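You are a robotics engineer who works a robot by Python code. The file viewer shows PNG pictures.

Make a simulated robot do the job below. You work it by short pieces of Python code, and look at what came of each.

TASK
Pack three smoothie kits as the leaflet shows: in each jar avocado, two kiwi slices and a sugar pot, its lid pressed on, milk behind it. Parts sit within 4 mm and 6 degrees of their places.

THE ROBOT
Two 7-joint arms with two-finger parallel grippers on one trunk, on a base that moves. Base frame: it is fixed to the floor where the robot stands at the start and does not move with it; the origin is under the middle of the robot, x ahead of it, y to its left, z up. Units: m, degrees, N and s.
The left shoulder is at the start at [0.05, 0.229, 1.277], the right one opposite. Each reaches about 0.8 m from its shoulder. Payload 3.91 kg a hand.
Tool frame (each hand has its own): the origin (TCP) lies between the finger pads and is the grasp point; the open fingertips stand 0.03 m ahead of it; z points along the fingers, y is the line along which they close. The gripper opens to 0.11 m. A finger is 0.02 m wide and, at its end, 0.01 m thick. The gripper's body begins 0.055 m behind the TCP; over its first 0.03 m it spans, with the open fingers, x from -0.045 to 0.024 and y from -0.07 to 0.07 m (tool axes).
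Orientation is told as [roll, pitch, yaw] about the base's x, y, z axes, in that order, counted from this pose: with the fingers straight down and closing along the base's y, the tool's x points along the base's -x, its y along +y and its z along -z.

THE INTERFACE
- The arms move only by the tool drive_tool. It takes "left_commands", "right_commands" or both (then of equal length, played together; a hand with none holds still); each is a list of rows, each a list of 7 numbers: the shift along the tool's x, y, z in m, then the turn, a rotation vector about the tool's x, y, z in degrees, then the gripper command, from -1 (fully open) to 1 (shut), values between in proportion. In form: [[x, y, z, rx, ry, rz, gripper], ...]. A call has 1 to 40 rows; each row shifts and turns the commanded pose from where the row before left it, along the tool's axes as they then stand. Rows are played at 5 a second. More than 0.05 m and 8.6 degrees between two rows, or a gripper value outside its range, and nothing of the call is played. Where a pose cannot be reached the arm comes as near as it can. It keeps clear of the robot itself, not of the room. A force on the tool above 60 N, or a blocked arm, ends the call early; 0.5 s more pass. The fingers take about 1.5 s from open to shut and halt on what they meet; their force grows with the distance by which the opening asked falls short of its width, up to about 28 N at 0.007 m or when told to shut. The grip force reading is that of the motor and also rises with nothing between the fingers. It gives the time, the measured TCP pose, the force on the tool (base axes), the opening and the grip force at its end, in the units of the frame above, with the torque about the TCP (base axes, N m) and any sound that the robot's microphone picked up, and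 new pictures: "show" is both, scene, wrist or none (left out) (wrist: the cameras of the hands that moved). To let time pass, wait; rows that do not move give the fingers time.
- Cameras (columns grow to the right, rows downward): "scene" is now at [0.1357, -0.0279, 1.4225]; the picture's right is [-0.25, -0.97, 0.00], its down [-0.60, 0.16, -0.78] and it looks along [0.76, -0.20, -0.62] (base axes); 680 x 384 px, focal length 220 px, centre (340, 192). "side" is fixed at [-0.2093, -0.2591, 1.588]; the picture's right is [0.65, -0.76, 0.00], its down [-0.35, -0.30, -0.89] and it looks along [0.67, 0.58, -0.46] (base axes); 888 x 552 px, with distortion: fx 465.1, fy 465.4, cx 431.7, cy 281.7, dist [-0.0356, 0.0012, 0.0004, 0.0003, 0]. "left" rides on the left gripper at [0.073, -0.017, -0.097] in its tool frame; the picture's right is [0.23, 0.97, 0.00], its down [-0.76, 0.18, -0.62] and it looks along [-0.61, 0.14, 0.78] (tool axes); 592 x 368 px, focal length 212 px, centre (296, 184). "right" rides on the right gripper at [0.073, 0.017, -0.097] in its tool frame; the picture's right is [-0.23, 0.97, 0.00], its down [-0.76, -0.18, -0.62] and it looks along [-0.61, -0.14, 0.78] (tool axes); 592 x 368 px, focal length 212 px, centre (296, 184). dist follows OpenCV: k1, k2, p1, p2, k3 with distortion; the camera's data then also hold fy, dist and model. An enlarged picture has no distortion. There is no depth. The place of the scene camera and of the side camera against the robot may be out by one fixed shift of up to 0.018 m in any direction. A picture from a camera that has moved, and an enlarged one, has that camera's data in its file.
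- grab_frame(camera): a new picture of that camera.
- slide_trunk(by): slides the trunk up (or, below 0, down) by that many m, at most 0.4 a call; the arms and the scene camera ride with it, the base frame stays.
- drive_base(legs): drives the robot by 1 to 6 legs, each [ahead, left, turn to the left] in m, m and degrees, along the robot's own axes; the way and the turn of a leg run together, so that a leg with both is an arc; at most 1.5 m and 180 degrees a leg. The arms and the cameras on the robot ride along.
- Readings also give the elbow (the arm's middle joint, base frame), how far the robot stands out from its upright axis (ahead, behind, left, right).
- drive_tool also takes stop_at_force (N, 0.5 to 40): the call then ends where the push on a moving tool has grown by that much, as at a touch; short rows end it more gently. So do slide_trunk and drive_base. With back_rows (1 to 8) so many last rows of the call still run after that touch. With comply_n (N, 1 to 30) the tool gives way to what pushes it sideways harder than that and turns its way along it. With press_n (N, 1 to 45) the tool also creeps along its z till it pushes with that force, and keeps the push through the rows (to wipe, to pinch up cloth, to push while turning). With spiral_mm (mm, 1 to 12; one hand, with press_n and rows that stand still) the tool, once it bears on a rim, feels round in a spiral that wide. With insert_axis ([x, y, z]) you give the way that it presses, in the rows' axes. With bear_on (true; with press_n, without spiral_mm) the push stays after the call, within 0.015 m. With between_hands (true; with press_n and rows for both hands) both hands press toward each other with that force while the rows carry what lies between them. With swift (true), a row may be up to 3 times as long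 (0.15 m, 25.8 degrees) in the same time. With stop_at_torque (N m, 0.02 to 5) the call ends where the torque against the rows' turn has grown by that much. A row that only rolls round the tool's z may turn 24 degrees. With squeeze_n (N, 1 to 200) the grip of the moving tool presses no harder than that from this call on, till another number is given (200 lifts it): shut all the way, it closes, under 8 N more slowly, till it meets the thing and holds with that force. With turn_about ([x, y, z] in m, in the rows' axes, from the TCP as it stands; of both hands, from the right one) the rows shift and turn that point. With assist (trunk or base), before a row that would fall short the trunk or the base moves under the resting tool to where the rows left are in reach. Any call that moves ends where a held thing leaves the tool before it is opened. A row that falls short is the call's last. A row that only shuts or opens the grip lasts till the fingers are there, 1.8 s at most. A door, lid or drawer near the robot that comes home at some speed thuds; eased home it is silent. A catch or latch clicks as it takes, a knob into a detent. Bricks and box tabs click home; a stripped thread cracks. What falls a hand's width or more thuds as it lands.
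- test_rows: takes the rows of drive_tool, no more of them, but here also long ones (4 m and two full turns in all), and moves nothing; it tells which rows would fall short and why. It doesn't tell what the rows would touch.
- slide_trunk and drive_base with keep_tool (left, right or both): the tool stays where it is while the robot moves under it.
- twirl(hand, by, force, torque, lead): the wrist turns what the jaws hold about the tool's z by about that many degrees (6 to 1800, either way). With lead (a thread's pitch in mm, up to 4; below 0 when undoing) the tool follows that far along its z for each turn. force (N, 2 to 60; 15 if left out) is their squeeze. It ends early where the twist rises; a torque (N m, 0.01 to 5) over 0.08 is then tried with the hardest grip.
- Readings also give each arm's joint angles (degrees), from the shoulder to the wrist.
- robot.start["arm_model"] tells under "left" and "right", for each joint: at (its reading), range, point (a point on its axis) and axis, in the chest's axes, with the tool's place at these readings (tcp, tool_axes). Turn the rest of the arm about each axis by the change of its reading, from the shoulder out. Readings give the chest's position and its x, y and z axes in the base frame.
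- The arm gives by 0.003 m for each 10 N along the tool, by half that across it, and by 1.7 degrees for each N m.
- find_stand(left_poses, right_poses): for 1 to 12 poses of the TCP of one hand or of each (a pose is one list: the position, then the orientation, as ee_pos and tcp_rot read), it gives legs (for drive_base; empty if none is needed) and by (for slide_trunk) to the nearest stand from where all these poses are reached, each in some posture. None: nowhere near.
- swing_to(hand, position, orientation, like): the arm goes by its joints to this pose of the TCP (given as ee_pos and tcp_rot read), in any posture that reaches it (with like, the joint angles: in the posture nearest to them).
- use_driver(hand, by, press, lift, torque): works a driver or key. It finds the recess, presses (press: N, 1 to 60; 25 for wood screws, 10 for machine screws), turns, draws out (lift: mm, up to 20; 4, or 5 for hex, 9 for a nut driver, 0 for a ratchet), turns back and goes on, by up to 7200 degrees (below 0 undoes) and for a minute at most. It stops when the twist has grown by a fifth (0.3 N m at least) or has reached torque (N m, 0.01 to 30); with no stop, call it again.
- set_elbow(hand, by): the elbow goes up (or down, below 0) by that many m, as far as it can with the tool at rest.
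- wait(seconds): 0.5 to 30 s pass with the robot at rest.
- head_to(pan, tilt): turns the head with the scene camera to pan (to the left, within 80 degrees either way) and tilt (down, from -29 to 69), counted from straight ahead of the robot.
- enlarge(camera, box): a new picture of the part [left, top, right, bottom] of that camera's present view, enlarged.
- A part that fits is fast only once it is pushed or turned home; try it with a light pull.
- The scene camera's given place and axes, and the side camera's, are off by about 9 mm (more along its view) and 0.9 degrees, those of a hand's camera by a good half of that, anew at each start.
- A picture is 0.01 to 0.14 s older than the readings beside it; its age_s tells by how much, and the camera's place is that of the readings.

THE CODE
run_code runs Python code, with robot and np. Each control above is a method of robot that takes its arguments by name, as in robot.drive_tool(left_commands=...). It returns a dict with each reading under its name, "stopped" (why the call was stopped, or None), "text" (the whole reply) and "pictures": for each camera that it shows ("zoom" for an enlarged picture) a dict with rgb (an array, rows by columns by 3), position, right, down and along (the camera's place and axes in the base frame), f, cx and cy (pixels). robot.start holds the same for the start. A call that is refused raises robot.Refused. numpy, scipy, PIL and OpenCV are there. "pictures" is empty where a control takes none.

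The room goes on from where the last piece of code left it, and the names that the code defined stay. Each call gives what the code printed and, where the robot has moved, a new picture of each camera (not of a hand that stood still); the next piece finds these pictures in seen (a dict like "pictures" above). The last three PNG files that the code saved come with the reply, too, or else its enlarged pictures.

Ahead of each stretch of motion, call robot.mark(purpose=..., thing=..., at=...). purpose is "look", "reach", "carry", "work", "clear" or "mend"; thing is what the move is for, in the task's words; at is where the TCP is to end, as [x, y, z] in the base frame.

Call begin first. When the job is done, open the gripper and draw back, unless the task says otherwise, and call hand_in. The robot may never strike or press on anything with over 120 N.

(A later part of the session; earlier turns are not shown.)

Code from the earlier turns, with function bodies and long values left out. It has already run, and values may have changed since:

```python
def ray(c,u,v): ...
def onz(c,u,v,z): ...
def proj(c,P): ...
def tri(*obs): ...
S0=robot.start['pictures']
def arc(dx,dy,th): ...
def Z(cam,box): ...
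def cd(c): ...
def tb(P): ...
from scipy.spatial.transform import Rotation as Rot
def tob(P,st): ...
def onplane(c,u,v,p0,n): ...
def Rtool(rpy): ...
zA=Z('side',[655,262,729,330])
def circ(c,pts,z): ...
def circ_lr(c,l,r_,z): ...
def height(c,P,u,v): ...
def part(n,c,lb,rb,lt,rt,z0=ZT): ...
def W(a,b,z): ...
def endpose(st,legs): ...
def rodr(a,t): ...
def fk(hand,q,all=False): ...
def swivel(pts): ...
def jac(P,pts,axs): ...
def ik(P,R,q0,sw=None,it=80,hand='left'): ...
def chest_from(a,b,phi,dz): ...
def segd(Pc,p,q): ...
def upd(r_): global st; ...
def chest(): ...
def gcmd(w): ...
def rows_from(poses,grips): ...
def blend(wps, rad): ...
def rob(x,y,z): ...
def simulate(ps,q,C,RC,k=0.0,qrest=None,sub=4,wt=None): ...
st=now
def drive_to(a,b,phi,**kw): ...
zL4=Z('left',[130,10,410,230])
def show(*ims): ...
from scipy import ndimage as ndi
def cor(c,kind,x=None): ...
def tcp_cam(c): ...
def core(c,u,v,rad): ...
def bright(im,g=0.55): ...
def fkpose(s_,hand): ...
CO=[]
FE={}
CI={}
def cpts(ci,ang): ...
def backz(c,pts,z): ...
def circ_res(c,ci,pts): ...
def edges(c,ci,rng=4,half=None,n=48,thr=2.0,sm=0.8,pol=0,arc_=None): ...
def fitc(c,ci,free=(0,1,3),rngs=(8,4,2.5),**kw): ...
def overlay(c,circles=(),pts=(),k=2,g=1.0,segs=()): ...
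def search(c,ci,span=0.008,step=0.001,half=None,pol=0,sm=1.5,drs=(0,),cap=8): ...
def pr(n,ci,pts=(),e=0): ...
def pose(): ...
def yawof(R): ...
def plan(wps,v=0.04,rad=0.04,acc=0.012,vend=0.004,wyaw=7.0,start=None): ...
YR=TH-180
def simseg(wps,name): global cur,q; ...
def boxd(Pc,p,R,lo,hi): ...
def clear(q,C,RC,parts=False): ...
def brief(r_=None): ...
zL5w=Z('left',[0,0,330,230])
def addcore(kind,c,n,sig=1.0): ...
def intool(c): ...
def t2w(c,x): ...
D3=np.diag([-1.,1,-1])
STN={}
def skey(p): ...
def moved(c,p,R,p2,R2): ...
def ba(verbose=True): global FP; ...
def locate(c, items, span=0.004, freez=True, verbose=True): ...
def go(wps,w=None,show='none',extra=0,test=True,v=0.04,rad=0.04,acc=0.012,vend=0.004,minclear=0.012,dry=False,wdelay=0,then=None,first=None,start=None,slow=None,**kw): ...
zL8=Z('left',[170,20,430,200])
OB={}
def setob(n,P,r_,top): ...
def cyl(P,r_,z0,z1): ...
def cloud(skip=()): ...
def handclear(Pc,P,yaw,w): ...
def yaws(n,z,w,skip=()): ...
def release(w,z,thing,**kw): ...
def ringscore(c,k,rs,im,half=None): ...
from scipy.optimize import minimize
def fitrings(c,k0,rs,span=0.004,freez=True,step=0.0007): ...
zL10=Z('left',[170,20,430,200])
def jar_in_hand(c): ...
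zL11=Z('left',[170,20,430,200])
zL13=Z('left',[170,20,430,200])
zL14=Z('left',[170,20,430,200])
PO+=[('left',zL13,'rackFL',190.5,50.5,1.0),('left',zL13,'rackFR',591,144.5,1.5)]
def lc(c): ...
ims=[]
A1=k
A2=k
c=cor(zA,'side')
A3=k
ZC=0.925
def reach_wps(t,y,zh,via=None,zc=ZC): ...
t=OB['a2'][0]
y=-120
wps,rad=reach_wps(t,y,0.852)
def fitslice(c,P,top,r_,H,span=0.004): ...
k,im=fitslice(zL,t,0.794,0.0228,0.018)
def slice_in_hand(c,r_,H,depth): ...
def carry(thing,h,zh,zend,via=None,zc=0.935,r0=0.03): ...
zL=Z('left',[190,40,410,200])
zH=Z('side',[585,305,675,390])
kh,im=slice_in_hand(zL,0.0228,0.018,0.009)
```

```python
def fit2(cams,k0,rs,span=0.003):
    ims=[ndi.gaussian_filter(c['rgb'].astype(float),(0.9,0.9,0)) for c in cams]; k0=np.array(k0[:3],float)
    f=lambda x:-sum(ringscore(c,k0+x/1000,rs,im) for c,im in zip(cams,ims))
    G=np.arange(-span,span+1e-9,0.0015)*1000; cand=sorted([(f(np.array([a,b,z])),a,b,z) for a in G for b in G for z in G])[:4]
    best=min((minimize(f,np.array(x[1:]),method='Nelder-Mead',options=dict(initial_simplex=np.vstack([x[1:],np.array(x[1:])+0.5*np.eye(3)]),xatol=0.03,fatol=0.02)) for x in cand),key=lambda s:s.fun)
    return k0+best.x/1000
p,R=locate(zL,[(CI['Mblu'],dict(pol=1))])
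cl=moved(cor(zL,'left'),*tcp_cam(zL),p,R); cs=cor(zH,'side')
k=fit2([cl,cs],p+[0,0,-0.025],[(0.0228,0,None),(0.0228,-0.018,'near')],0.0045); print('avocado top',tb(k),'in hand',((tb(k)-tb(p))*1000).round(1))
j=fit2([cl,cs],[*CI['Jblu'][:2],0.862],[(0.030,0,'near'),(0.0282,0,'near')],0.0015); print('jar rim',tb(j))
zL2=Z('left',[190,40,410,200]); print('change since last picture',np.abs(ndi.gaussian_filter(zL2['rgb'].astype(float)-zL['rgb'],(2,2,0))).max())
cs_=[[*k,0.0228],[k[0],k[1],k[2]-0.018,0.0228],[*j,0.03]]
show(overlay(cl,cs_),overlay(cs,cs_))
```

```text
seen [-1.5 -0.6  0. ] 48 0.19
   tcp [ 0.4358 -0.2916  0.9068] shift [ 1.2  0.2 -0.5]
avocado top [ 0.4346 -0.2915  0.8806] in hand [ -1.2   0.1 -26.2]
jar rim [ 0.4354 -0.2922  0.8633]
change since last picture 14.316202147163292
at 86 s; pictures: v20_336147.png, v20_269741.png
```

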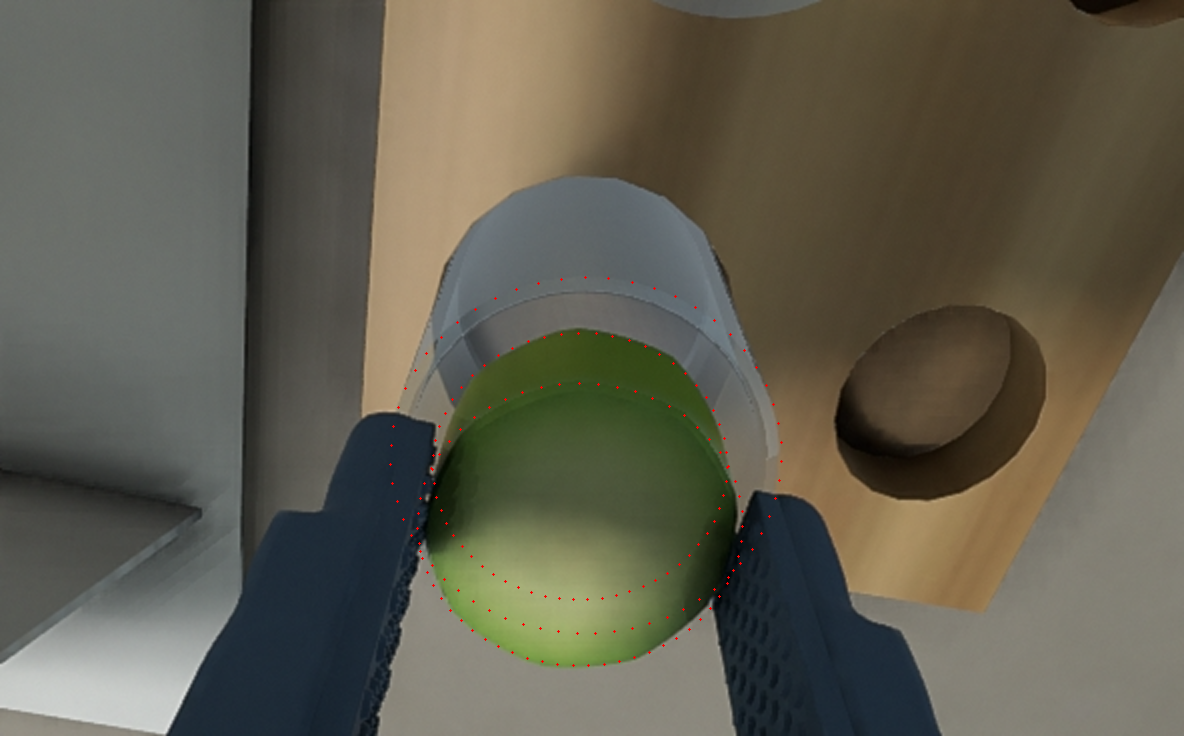

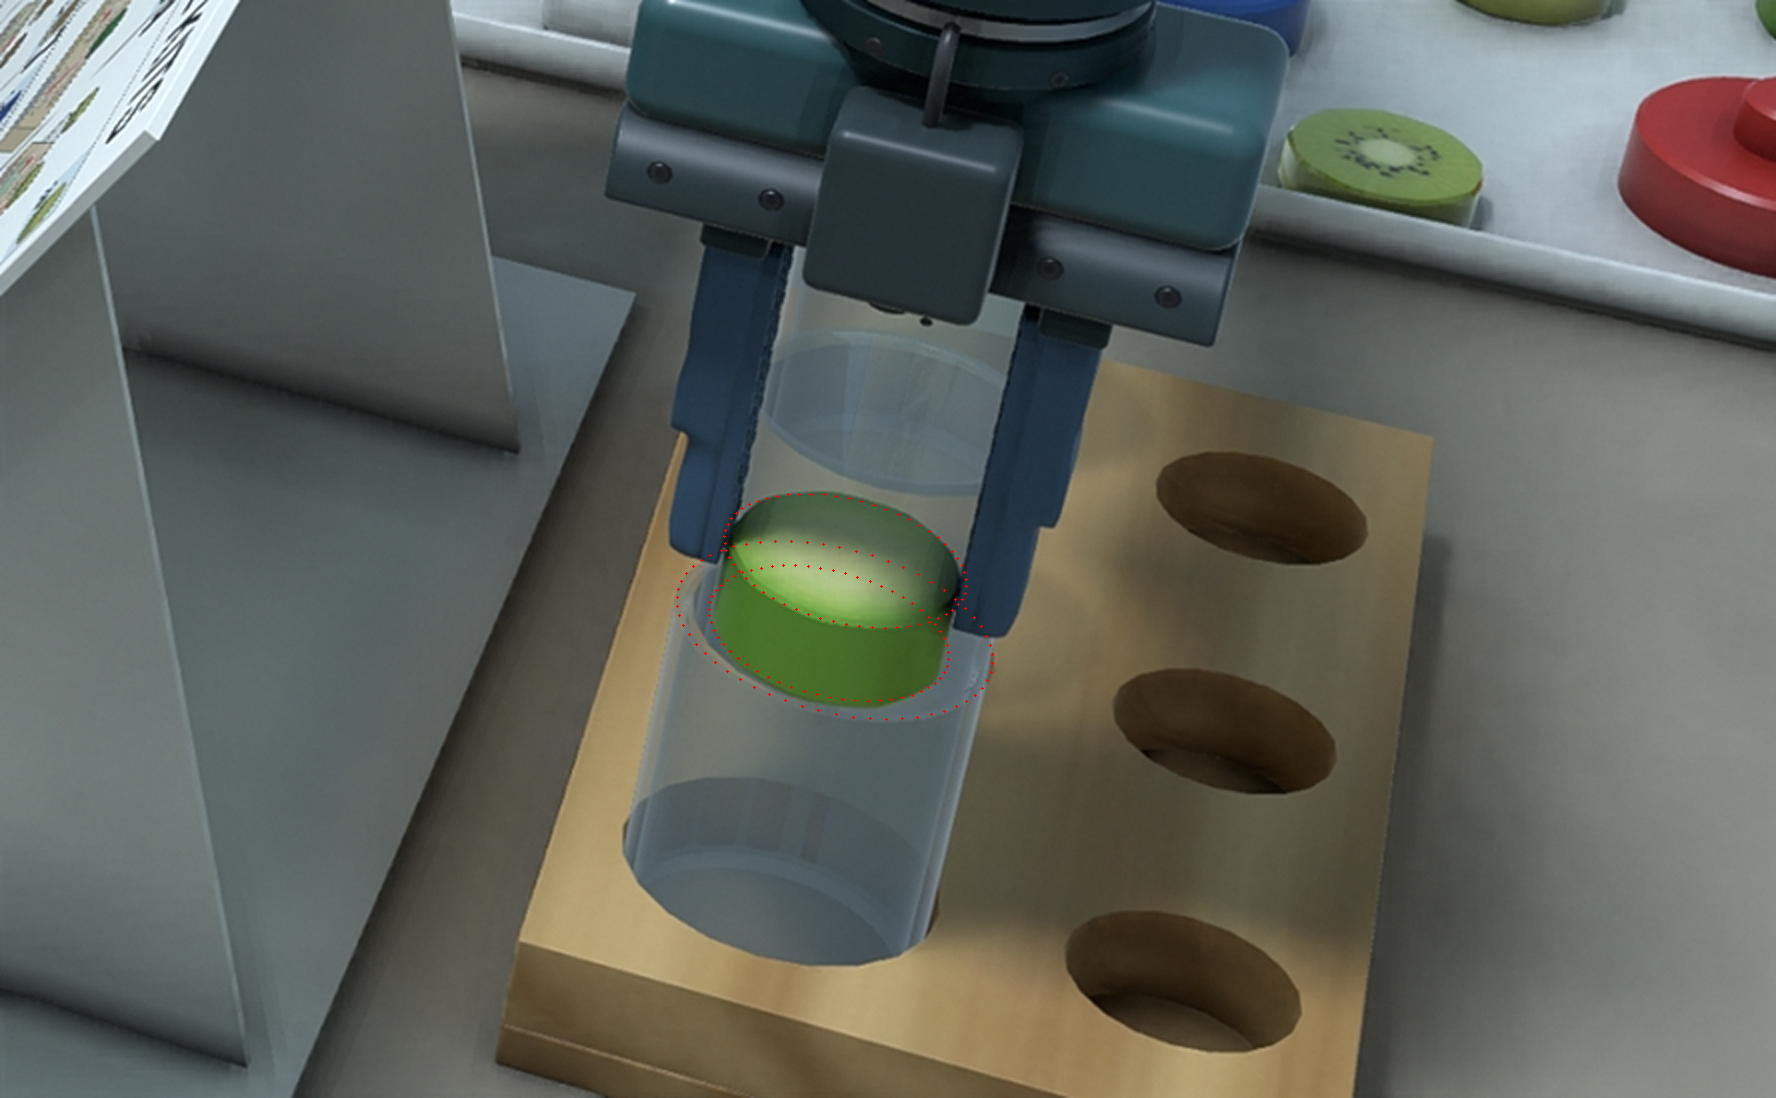

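```python
tgt=p[:2]+(np.array([*(CI['Jblu'][:2]+j[:2])/2])-k[:2])
r=go([[*tgt,0.8955,YR]],start=(p,R),v=0.005,acc=0.005,extra=1)
zLa=Z('left',[190,40,410,200])
release(0.064,ZC,'avocado')
zL=Z('left',[190,40,410,200]); zH=Z('side',[595,330,660,390])
show(bright(zLa['rgb'],0.7),bright(zL['rgb'],0.7),zH['rgb'])
```

```text
sim end [  77.   34. -109.   44.  102.  -64.  -21.] sw 111 min clear 0.048 row 0 part 5
t 86.9 stop None tcp [ 0.4347 -0.291   0.8949] F [-0.7, 0.2, -0.4] T [0.0, -0.02, 0.02] w 0.0436 gf 6.4
   q [77.0, 34.1, -108.5, 44.2, 101.2, -64.5, -20.5] sw 110 clear 0.051 chest [0.7555 0.3129 1.2788] -138.4
   rows 4 cam tcp [ 0.4352 -0.2918  0.8951] err(mm) [-1.   0.7 -0.4] rpy [   0.14    0.11 -168.37]
released 0.0642 [-0.5, 0.6, -0.3] None []
at 88 s; pictures: scene, left, side, v22_99406.png, v22_631571.png, v22_658261.png
```

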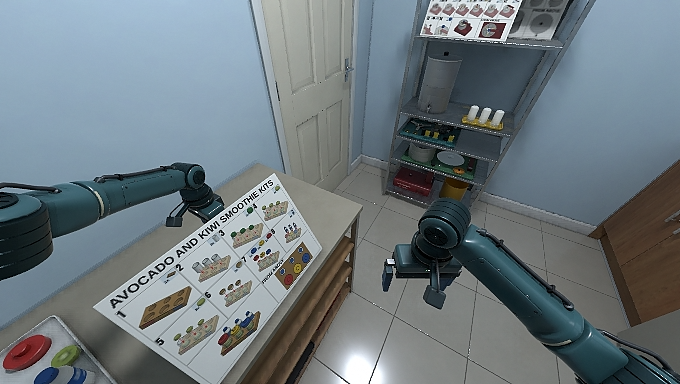

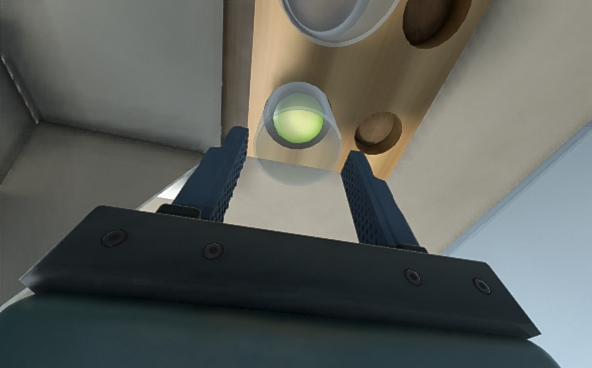

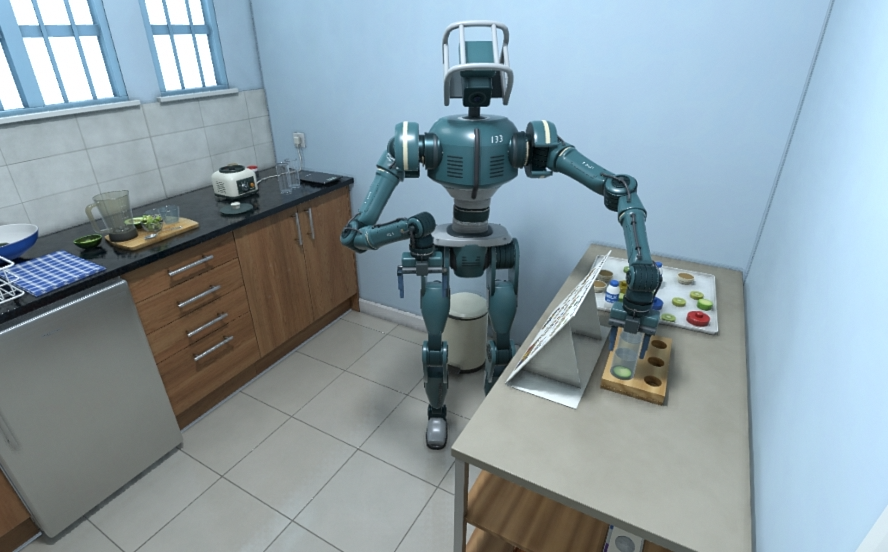

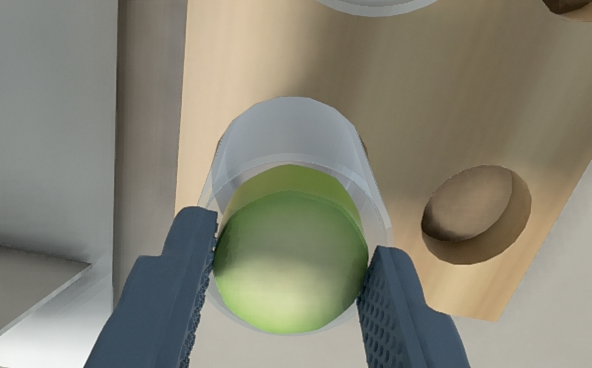

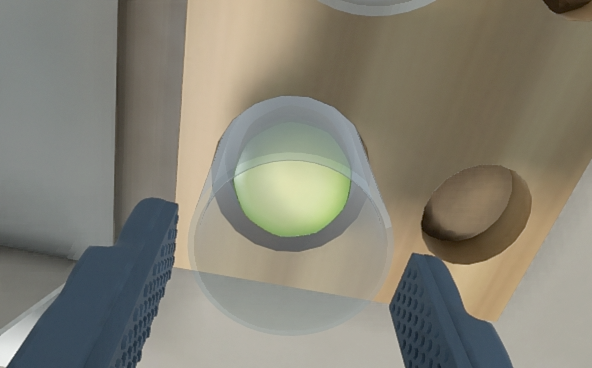

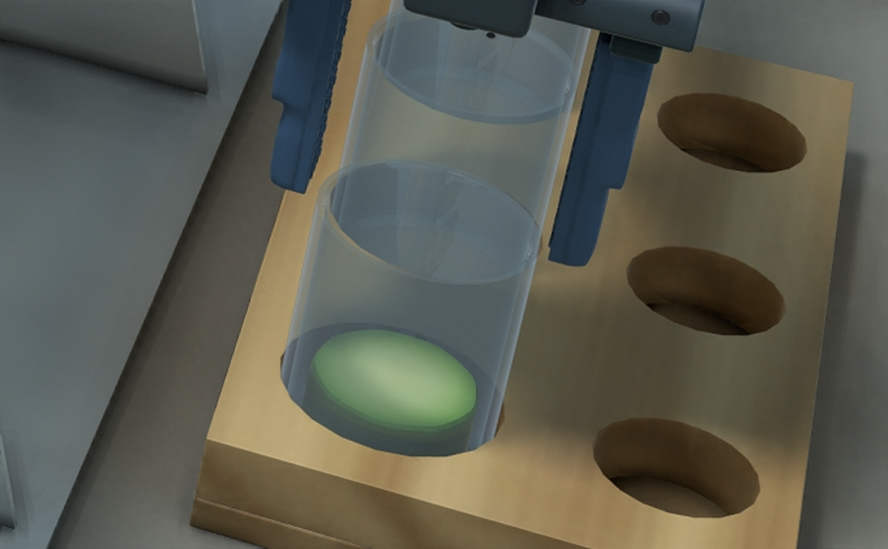

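```python
def check_in_jar(n,top,r_,zL,zH):
    p,R=locate(zL,[(CI['M'+n[1:]],dict(pol=1))],verbose=False)
    cl=moved(cor(zL,'left'),*tcp_cam(zL),p,R); cs=cor(zH,'side')
    k=fit2([cl,cs],[*CI[n][:2],top],[(r_,0,None)],0.0045); print('top in jar',tb(k),'off centre (mm)',((tb(k)-tb(CI[n][:3]))*1000).round(1)[:2])
    return k,overlay(cl,[[*k,r_]],g=0.8),overlay(cs,[[*k,r_]],k=1)
k,i1,i2=check_in_jar('Jblu',0.803,0.0222,zL,zH); show(i1,i2)
t=OB['a1'][0]; y=-30
Pc=cloud(('a1',)); print([ (yy,round(handclear(Pc,np.r_[t,0.811],yy,0.06)*1000)) for yy in (-45,-40,-35,-30,-25,-20)])
wps,rad=reach_wps(t,y,0.852,via=[(0.66,-0.31,YR+15),(0.80,-0.29,YR+70)])
go(wps,rad=rad,dry=True)
robot.mark(purpose='reach',thing='avocado',at=[*map(float,t),0.811])
r=go(wps,rad=rad,w=0.060)
zL=Z('left',[190,40,410,177]); k,im=fitslice(zL,t,0.794,0.0228,0.018)
zH=Z('side',[590,255,670,320])
show(im,zH['rgb'])
```

```text
top in jar [ 0.435  -0.293   0.8062] off centre (mm) [ 0.6 -0.5]
[(-45, 10), (-40, 11), (-35, 13), (-30, 14), (-25, 15), (-20, 14)]
sim end [  87.  110. -138.  109.   69.  -42.  117.] sw 127 min clear 0.043 row 1 part 5
sim end [  87.  110. -138.  109.   69.  -42.  117.] sw 127 min clear 0.043 row 1 part 5
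t 94.1 stop None tcp [ 0.8819 -0.2116  0.8515] F [0.5, 0.5, 0.2] T [0.01, -0.03, -0.03] w 0.0612 gf 0.0
   q [82.6, 108.7, -135.0, 109.2, 70.3, -40.8, 117.1] sw 129 clear 0.096 chest [0.7558 0.3145 1.276 ] -138.4
   rows 28 cam tcp [ 0.8824 -0.2127  0.8521] err(mm) [ 1.4 -2.5  0.1] rpy [  0.05  -0.05 -30.02]
slice [ 0.8814 -0.2103  0.794 ] shift [ 0.4 -0.1  0. ]
at 94 s; pictures: scene, left, side, v22_731169.png, v23_338800.png, v23_37150.png
```

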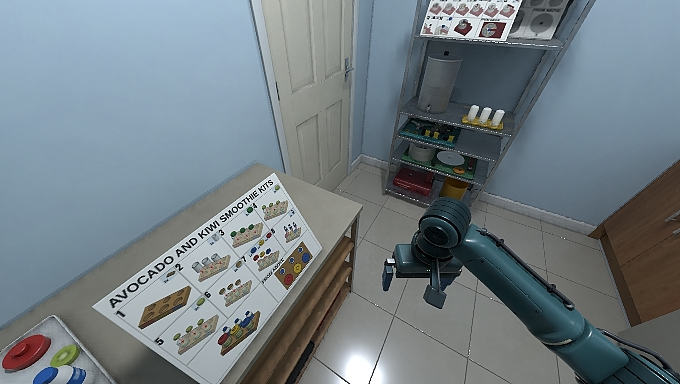

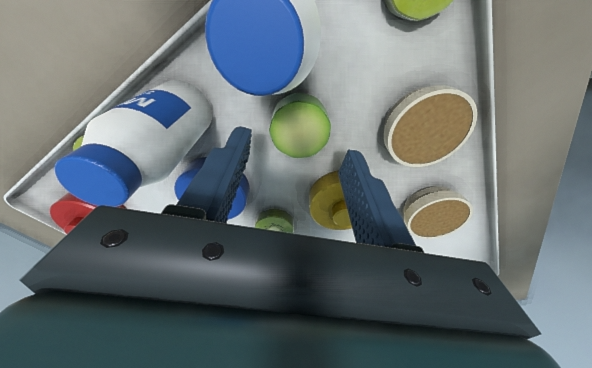

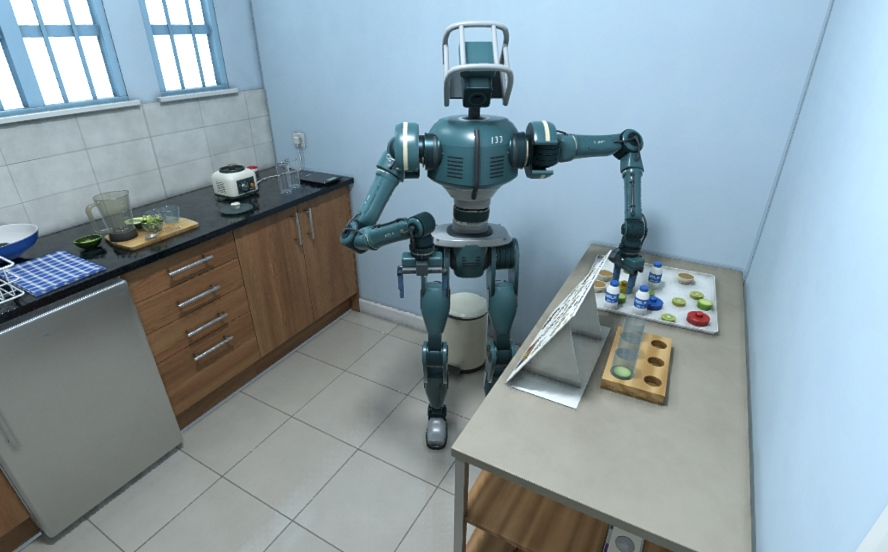

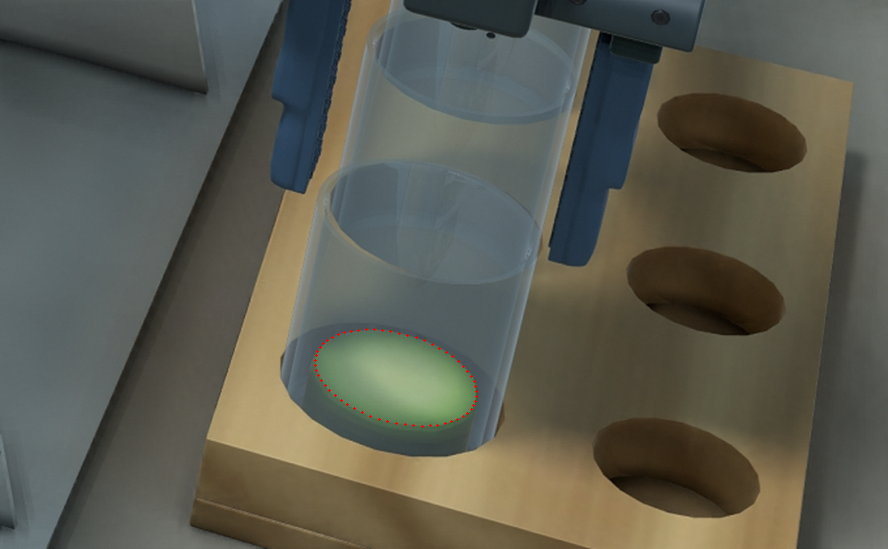

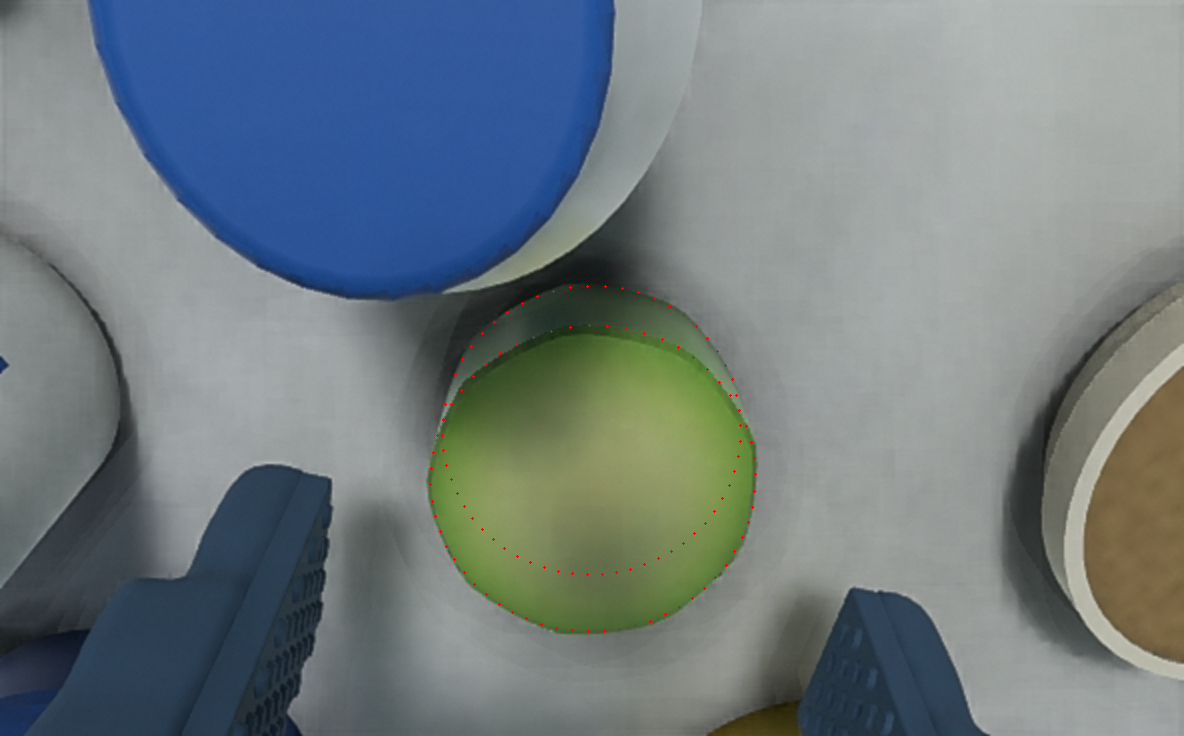

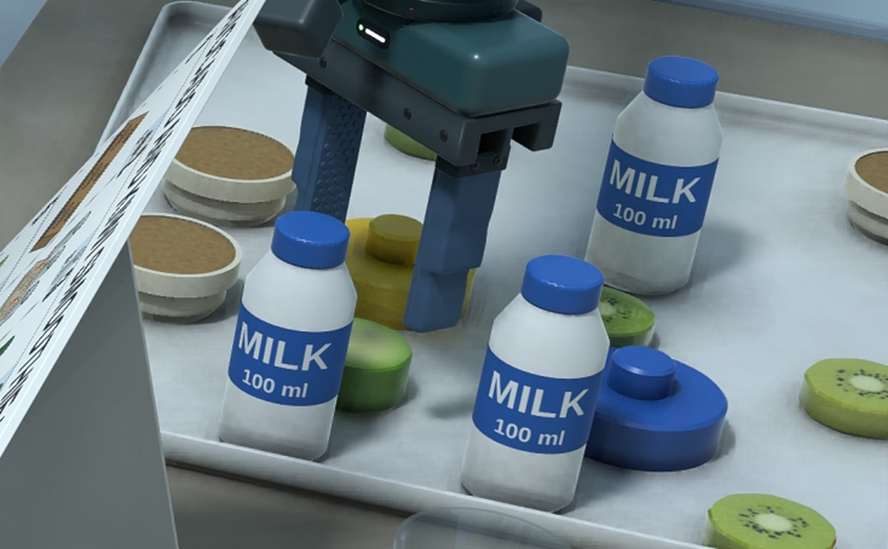

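```python
r=go([[*k[:2],0.832,y],[*k[:2],0.811,y]],rad=0.01,extra=1,then=0.0,squeeze_n=12)
zL=Z('left',[190,40,410,200]); zH=Z('side',[590,255,670,320])
kh,im=slice_in_hand(zL,0.0228,0.018,0.013)
show(im,zH['rgb'])
```

```text
sim end [  84.   99. -146.  103.   69.  -30.  124.] sw 141 min clear 0.098 row 0 part 8
t 96.6 stop None tcp [ 0.8798 -0.209   0.8122] F [0.8, 0.0, 0.0] T [0.06, 0.02, 0.0] w 0.0433 gf 9.0
   q [75.6, 97.1, -139.8, 102.5, 70.1, -27.7, 125.0] sw 144 clear 0.101 chest [0.7551 0.3137 1.2793] -138.4
   rows 6 cam tcp [ 0.8809 -0.2101  0.8121] err(mm) [-0.5  0.2  1.1] rpy [  0.26   0.29 -29.99]
in hand [ -0.6  -0.8 -16.7]
at 97 s; pictures: scene, left, side, v24_893910.png, v24_522775.png
```

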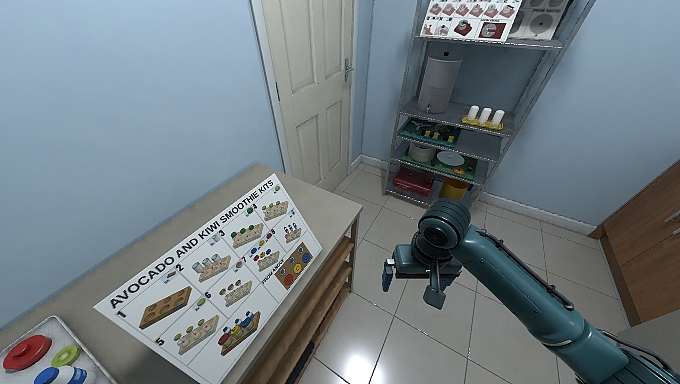

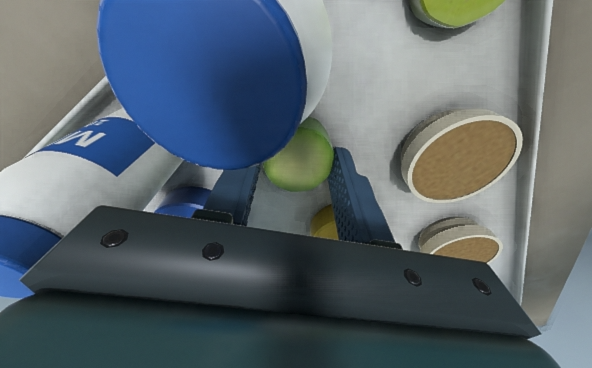

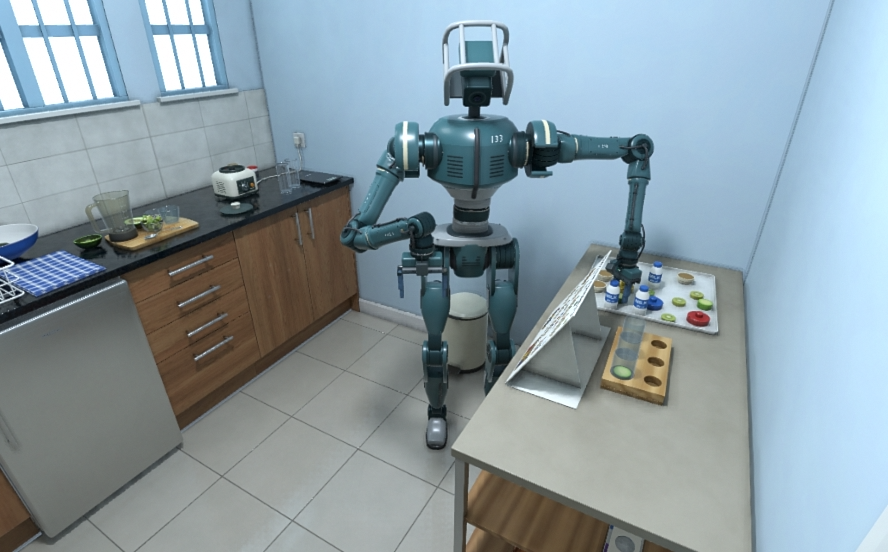

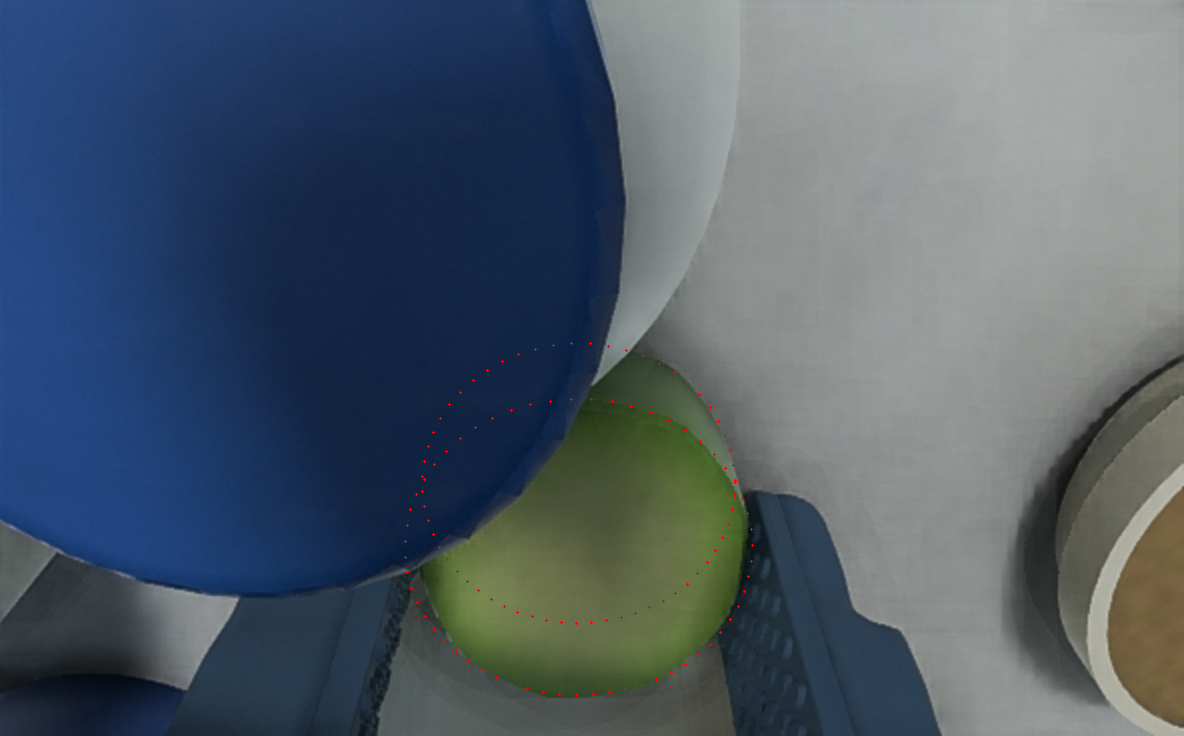

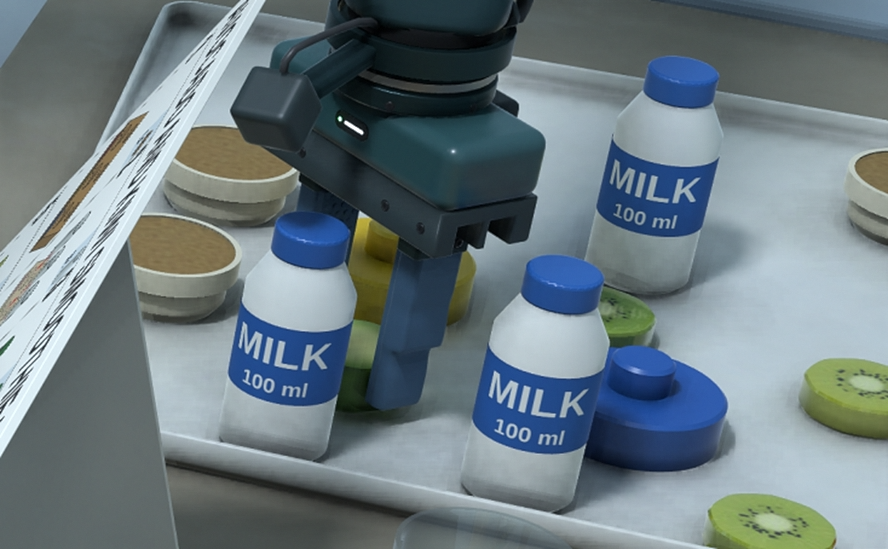

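```python
del OB['a1']
r=carry('avocado',CI['Jyel'],0.911,0.8955,via=[(0.80,-0.29,YR+70),(0.66,-0.305,YR+15)],zc=0.94)
def measure_over(n,r_,H,zin,sidebox=None):
    global zL,zH
    u,v=proj(cor(S0['side'],'side'),[*CI[n][:2],0.86]); zL=Z('left',[190,40,410,200]); zH=Z('side',[int(u-40),int(v-38),int(u+40),int(v+34)])
    p,R=locate(zL,[(CI['M'+n[1:]],dict(pol=1))])
    cl=moved(cor(zL,'left'),*tcp_cam(zL),p,R); cs=cor(zH,'side')
    k=fit2([cl,cs],p+[0,0,zin],[(r_,0,None),(r_,-H,'near')],0.0045); print('held top',tb(k),'in hand',((tb(k)-tb(p))*1000).round(1),'from jar',((tb(k)-tb(CI[n][:3]))*1000).round(1)[:2])
    cs_=[[*k,r_],[k[0],k[1],k[2]-H,r_],[*CI[n][:2],0.8625,0.03]]
    show(overlay(cl,cs_,g=0.8),overlay(cs,cs_,k=1)); return p,R,k
p,R,k=measure_over('Jyel',0.0226,0.0185,-0.020)
```

```text
sim end [  77.   55. -103.   72.   90.  -65.  -12.] sw 106 min clear 0.040 row 25 part 5
t 102.6 stop None tcp [ 0.5263 -0.2887  0.9121] F [-0.8, 1.0, -0.6] T [0.02, -0.02, -0.02] w 0.0428 gf 10.6
   q [71.8, 56.1, -94.9, 73.4, 85.3, -67.6, -11.6] sw 101 clear 0.041 chest [0.7556 0.3137 1.2761] -138.4
   rows 28 cam tcp [ 0.5277 -0.2893  0.91  ] err(mm) [ 1.3  0.7 -1. ] rpy [   0.36   -0.31 -168.76]
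   seen [0.9 0.5 0. ] 48 0.19
   tcp [ 0.5268 -0.2896  0.9103] shift [-0.9 -0.3  0.3]
held top [ 0.527  -0.2892  0.8935] in hand [  0.2   0.4 -16.8] from jar [0.6 0.8]
at 103 s; pictures: scene, left, side, v25_204294.png, v25_592424.png
```

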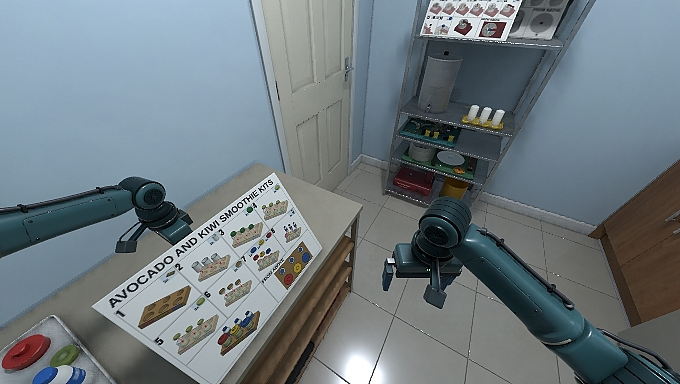

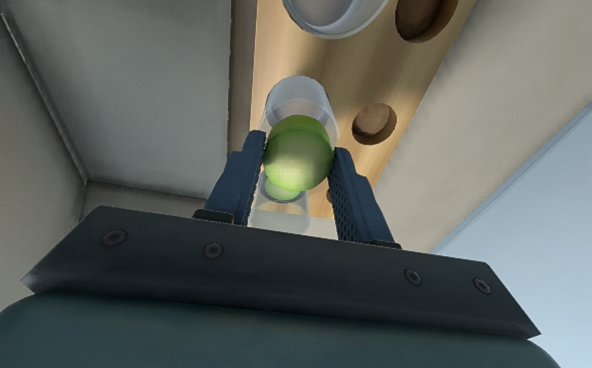

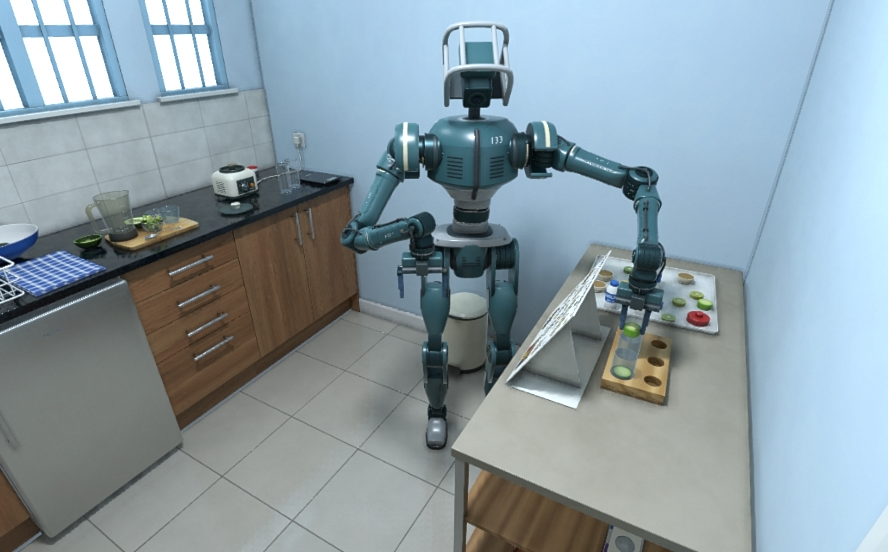

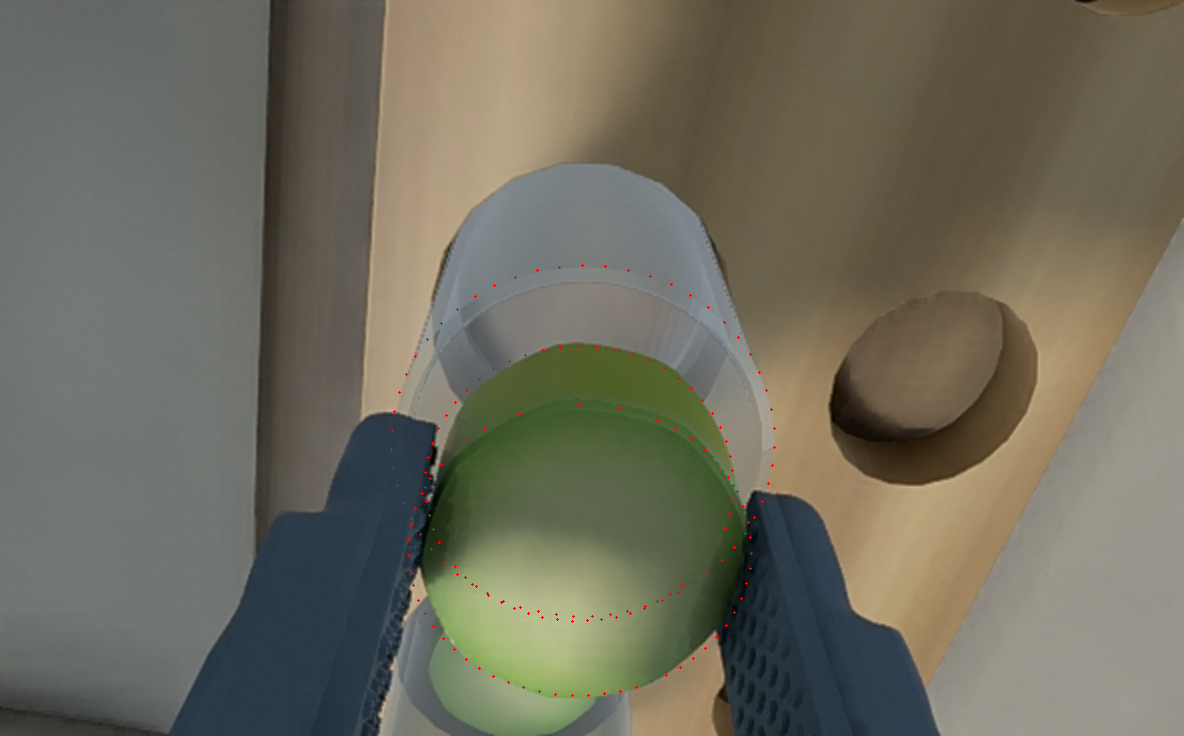

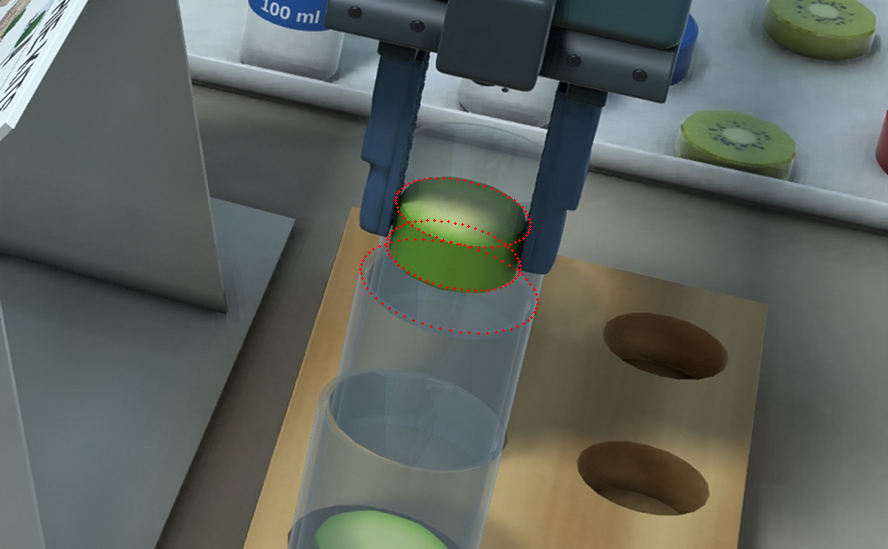

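```python
def drop(n,thing,p,R,k,top,r_,w=0.060,zrel=0.895):
    global zL,zH
    kin=(R.T@(k-p)); tgt=CI[n][:2]-(Rtool([0,0,YR])@kin)[:2]
    go([[*tgt,zrel,YR]],start=(p,R),v=0.006,acc=0.006,extra=1)
    release(w,ZC,thing)
    u,v=proj(cor(S0['side'],'side'),[*CI[n][:2],0.83]); zL=Z('left',[200,40,400,190]); zH=Z('side',[int(u-35),int(v-30),int(u+35),int(v+26)])
    k,i1,i2=check_in_jar(n,top,r_,zL,zH); show(i1,i2); return k
k=drop('Jyel','avocado',p,R,k,0.806,0.0222)
t=OB['a3'][0]; y=-90
Pc=cloud(('a3',)); print([ (yy,round(handclear(Pc,np.r_[t,0.811],yy,0.058)*1000)) for yy in (-105,-100,-95,-90,-85,-80,-75)])
C,RC=chest(); sh=C+RC@[0.05,0.229,0]; print('shoulder',tb(sh),'horizontal',np.linalg.norm(t-sh[:2]))
for dz in (0.12,0.15,0.18,0.21):
    print(dz,[round(float(np.linalg.norm(np.r_[t,z+0.19]-sh+[0,0,dz])),4) for z in (0.811,0.852)])
p,R=pose()
for dz in (0.15,0.18):
    wps=[[*p[:2],ZC,YR],[*W(0.78,-0.35,0.96),YR+10],[*t,0.852+dz,y],[*t,0.811+dz,y]]
    try: go(wps,rad=[0.025,0.1,0.001],dry=True)
    except RuntimeError as e: print(e)
```

```text
sim end [ 70.  54. -95.  70.  86. -66. -13.] sw 101 min clear 0.045 row 0 part 5
t 103.5 stop None tcp [ 0.5259 -0.2881  0.8973] F [0.1, 0.1, -0.7] T [-0.01, -0.01, 0.04] w 0.0428 gf 9.7
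   q [70.2, 54.6, -94.9, 70.9, 85.4, -66.5, -12.4] sw 101 clear 0.048 chest [0.7557 0.3138 1.2761] -138.4
   rows 4 cam tcp [ 0.5258 -0.2891  0.8971] err(mm) [-0.4  1.4  2.1] rpy [   0.17    0.09 -168.77]
released 0.0598 [0.4, 0.6, 0.3] None []
top in jar [ 0.5262 -0.2889  0.8061] off centre (mm) [-0.2  1.1]
[(-105, 3), (-100, 5), (-95, 8), (-90, 11), (-85, 10), (-80, 8), (-75, 7)]
shoulder [0.8273 0.0906 1.2761] horizontal 0.5866344313402904
0.12 [0.6068, 0.5976]
0.15 [0.5998, 0.5926]
0.18 [0.5943, 0.5891]
0.21 [0.5902, 0.5871]
sim end [  62.   85. -105.   30.  128.  -68.  -14.] sw 131 min clear 0.042 row 1 part 5
sim end [  68.   89. -100.   35.  117.  -72.  -10.] sw 121 min clear 0.042 row 1 part 5
at 104 s; pictures: scene, left, side, v27_250123.png, v27_113961.png
```

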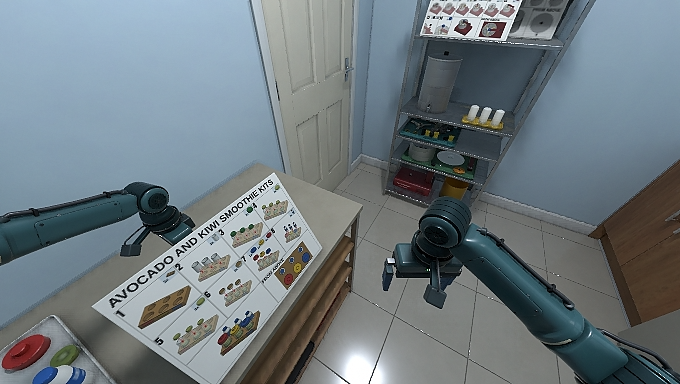

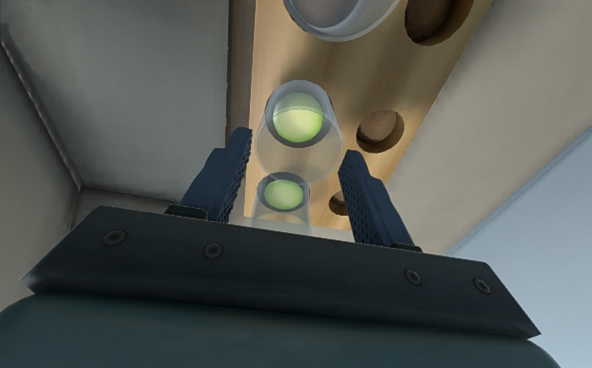

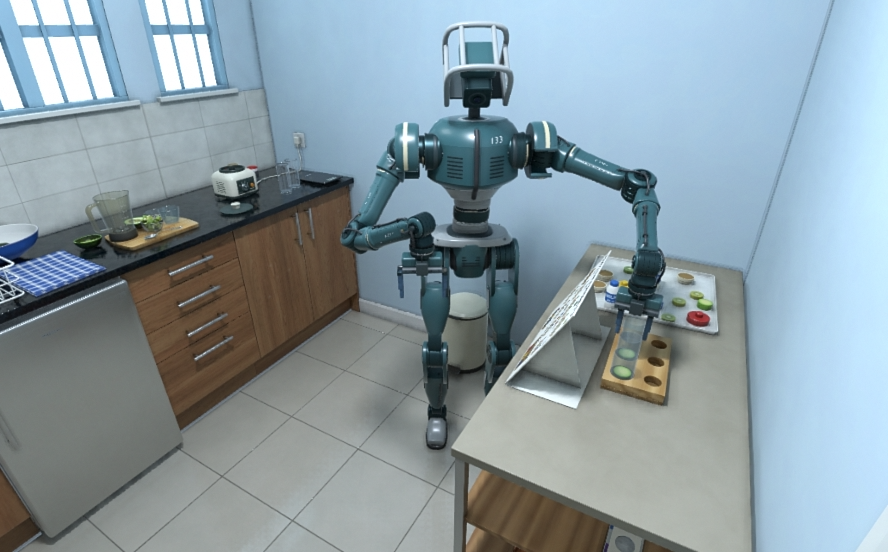

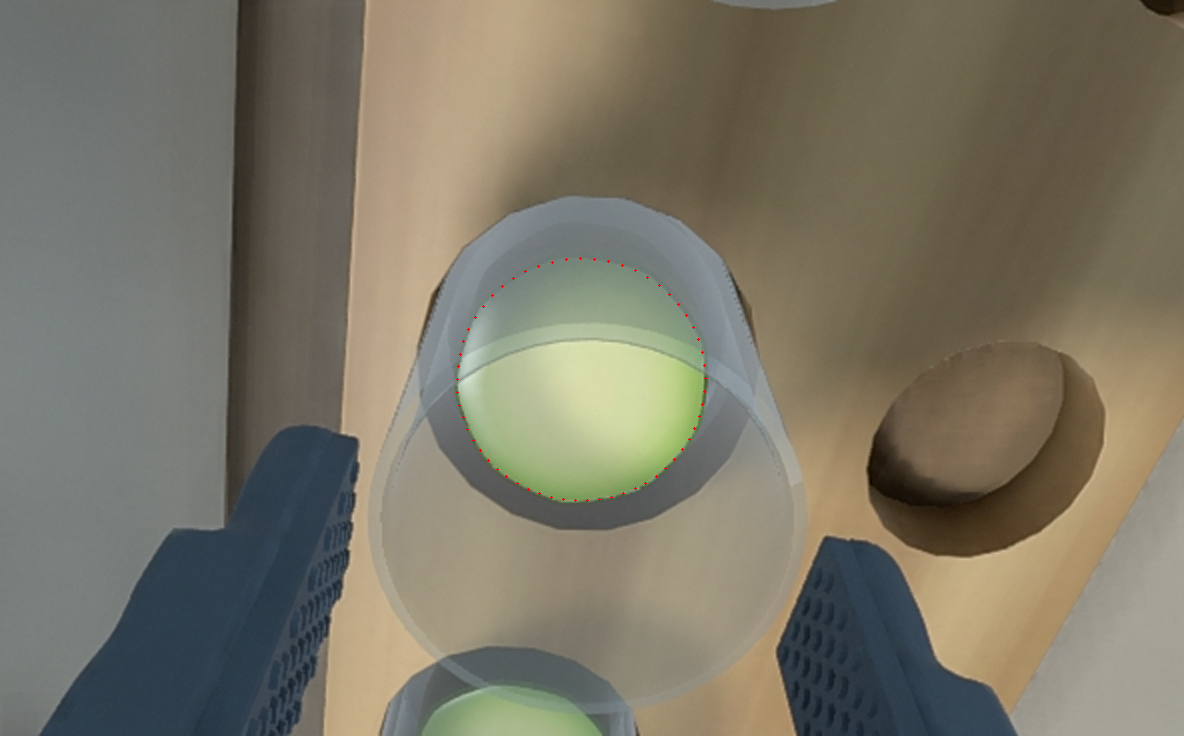

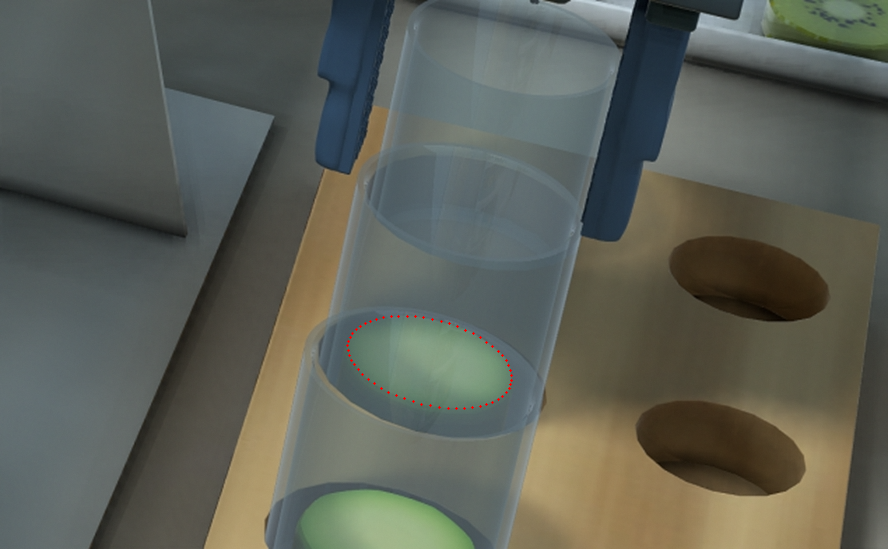

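```python
def trunk(by,**kw):
    r_=upd(robot.slide_trunk(by=float(by),**kw)); brief(r_); p,R=pose(); print('   cam tcp',tb(p),'rpy',Rot.from_matrix(R@D3).as_euler('xyz',degrees=True).round(2)); return r_
DZ=0.16
robot.mark(purpose='reach',thing='avocado',at=[*map(float,t),0.811])
r=go([[*p[:2],ZC,YR],[*W(0.78,-0.35,0.965),YR+10],[*t,0.86+DZ,y]],rad=[0.025,0.15],w=0.058)
r=trunk(-DZ)
zL=Z('left',[190,40,410,177]); k,im=fitslice(zL,t,0.7945,0.0226,0.0185,span=0.006)
zH=Z('side',[665,255,745,320])
show(im,zH['rgb'])
```

```text
sim end [ 73.  92. -95.  38. 109. -77.  -8.] sw 112 min clear 0.042 row 1 part 5
t 108.8 stop None tcp [ 0.977  -0.4741  1.0227] F [0.2, -0.1, 0.4] T [0.0, 0.03, 0.01] w 0.0582 gf 0.0
   q [69.6, 93.2, -91.1, 39.9, 107.4, -77.0, -6.3] sw 111 clear 0.294 chest [0.7549 0.3143 1.2746] -138.4
   rows 20 cam tcp [ 0.9767 -0.4754  1.021 ] err(mm) [-0.6  1.1  1. ] rpy [  0.22  -0.2  -89.7 ]
t 111.3 stop None tcp [ 0.976  -0.4746  0.8628] F [0.8, 0.2, -0.1] T [0.0, 0.0, -0.01] w 0.0582 gf 0.0
   q [76.5, 92.8, -97.6, 39.2, 106.7, -77.3, -6.5] sw 110 clear 0.211 chest [0.7561 0.3142 1.1165] -138.4
   cam tcp [ 0.9772 -0.4757  0.8632] rpy [  0.3   -0.01 -89.66]
slice [ 0.9746 -0.4767  0.7945] shift [-2.7 -0.2  0. ]
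at 111 s; pictures: scene, right, left, side, v29_653969.png, v29_629298.png
```

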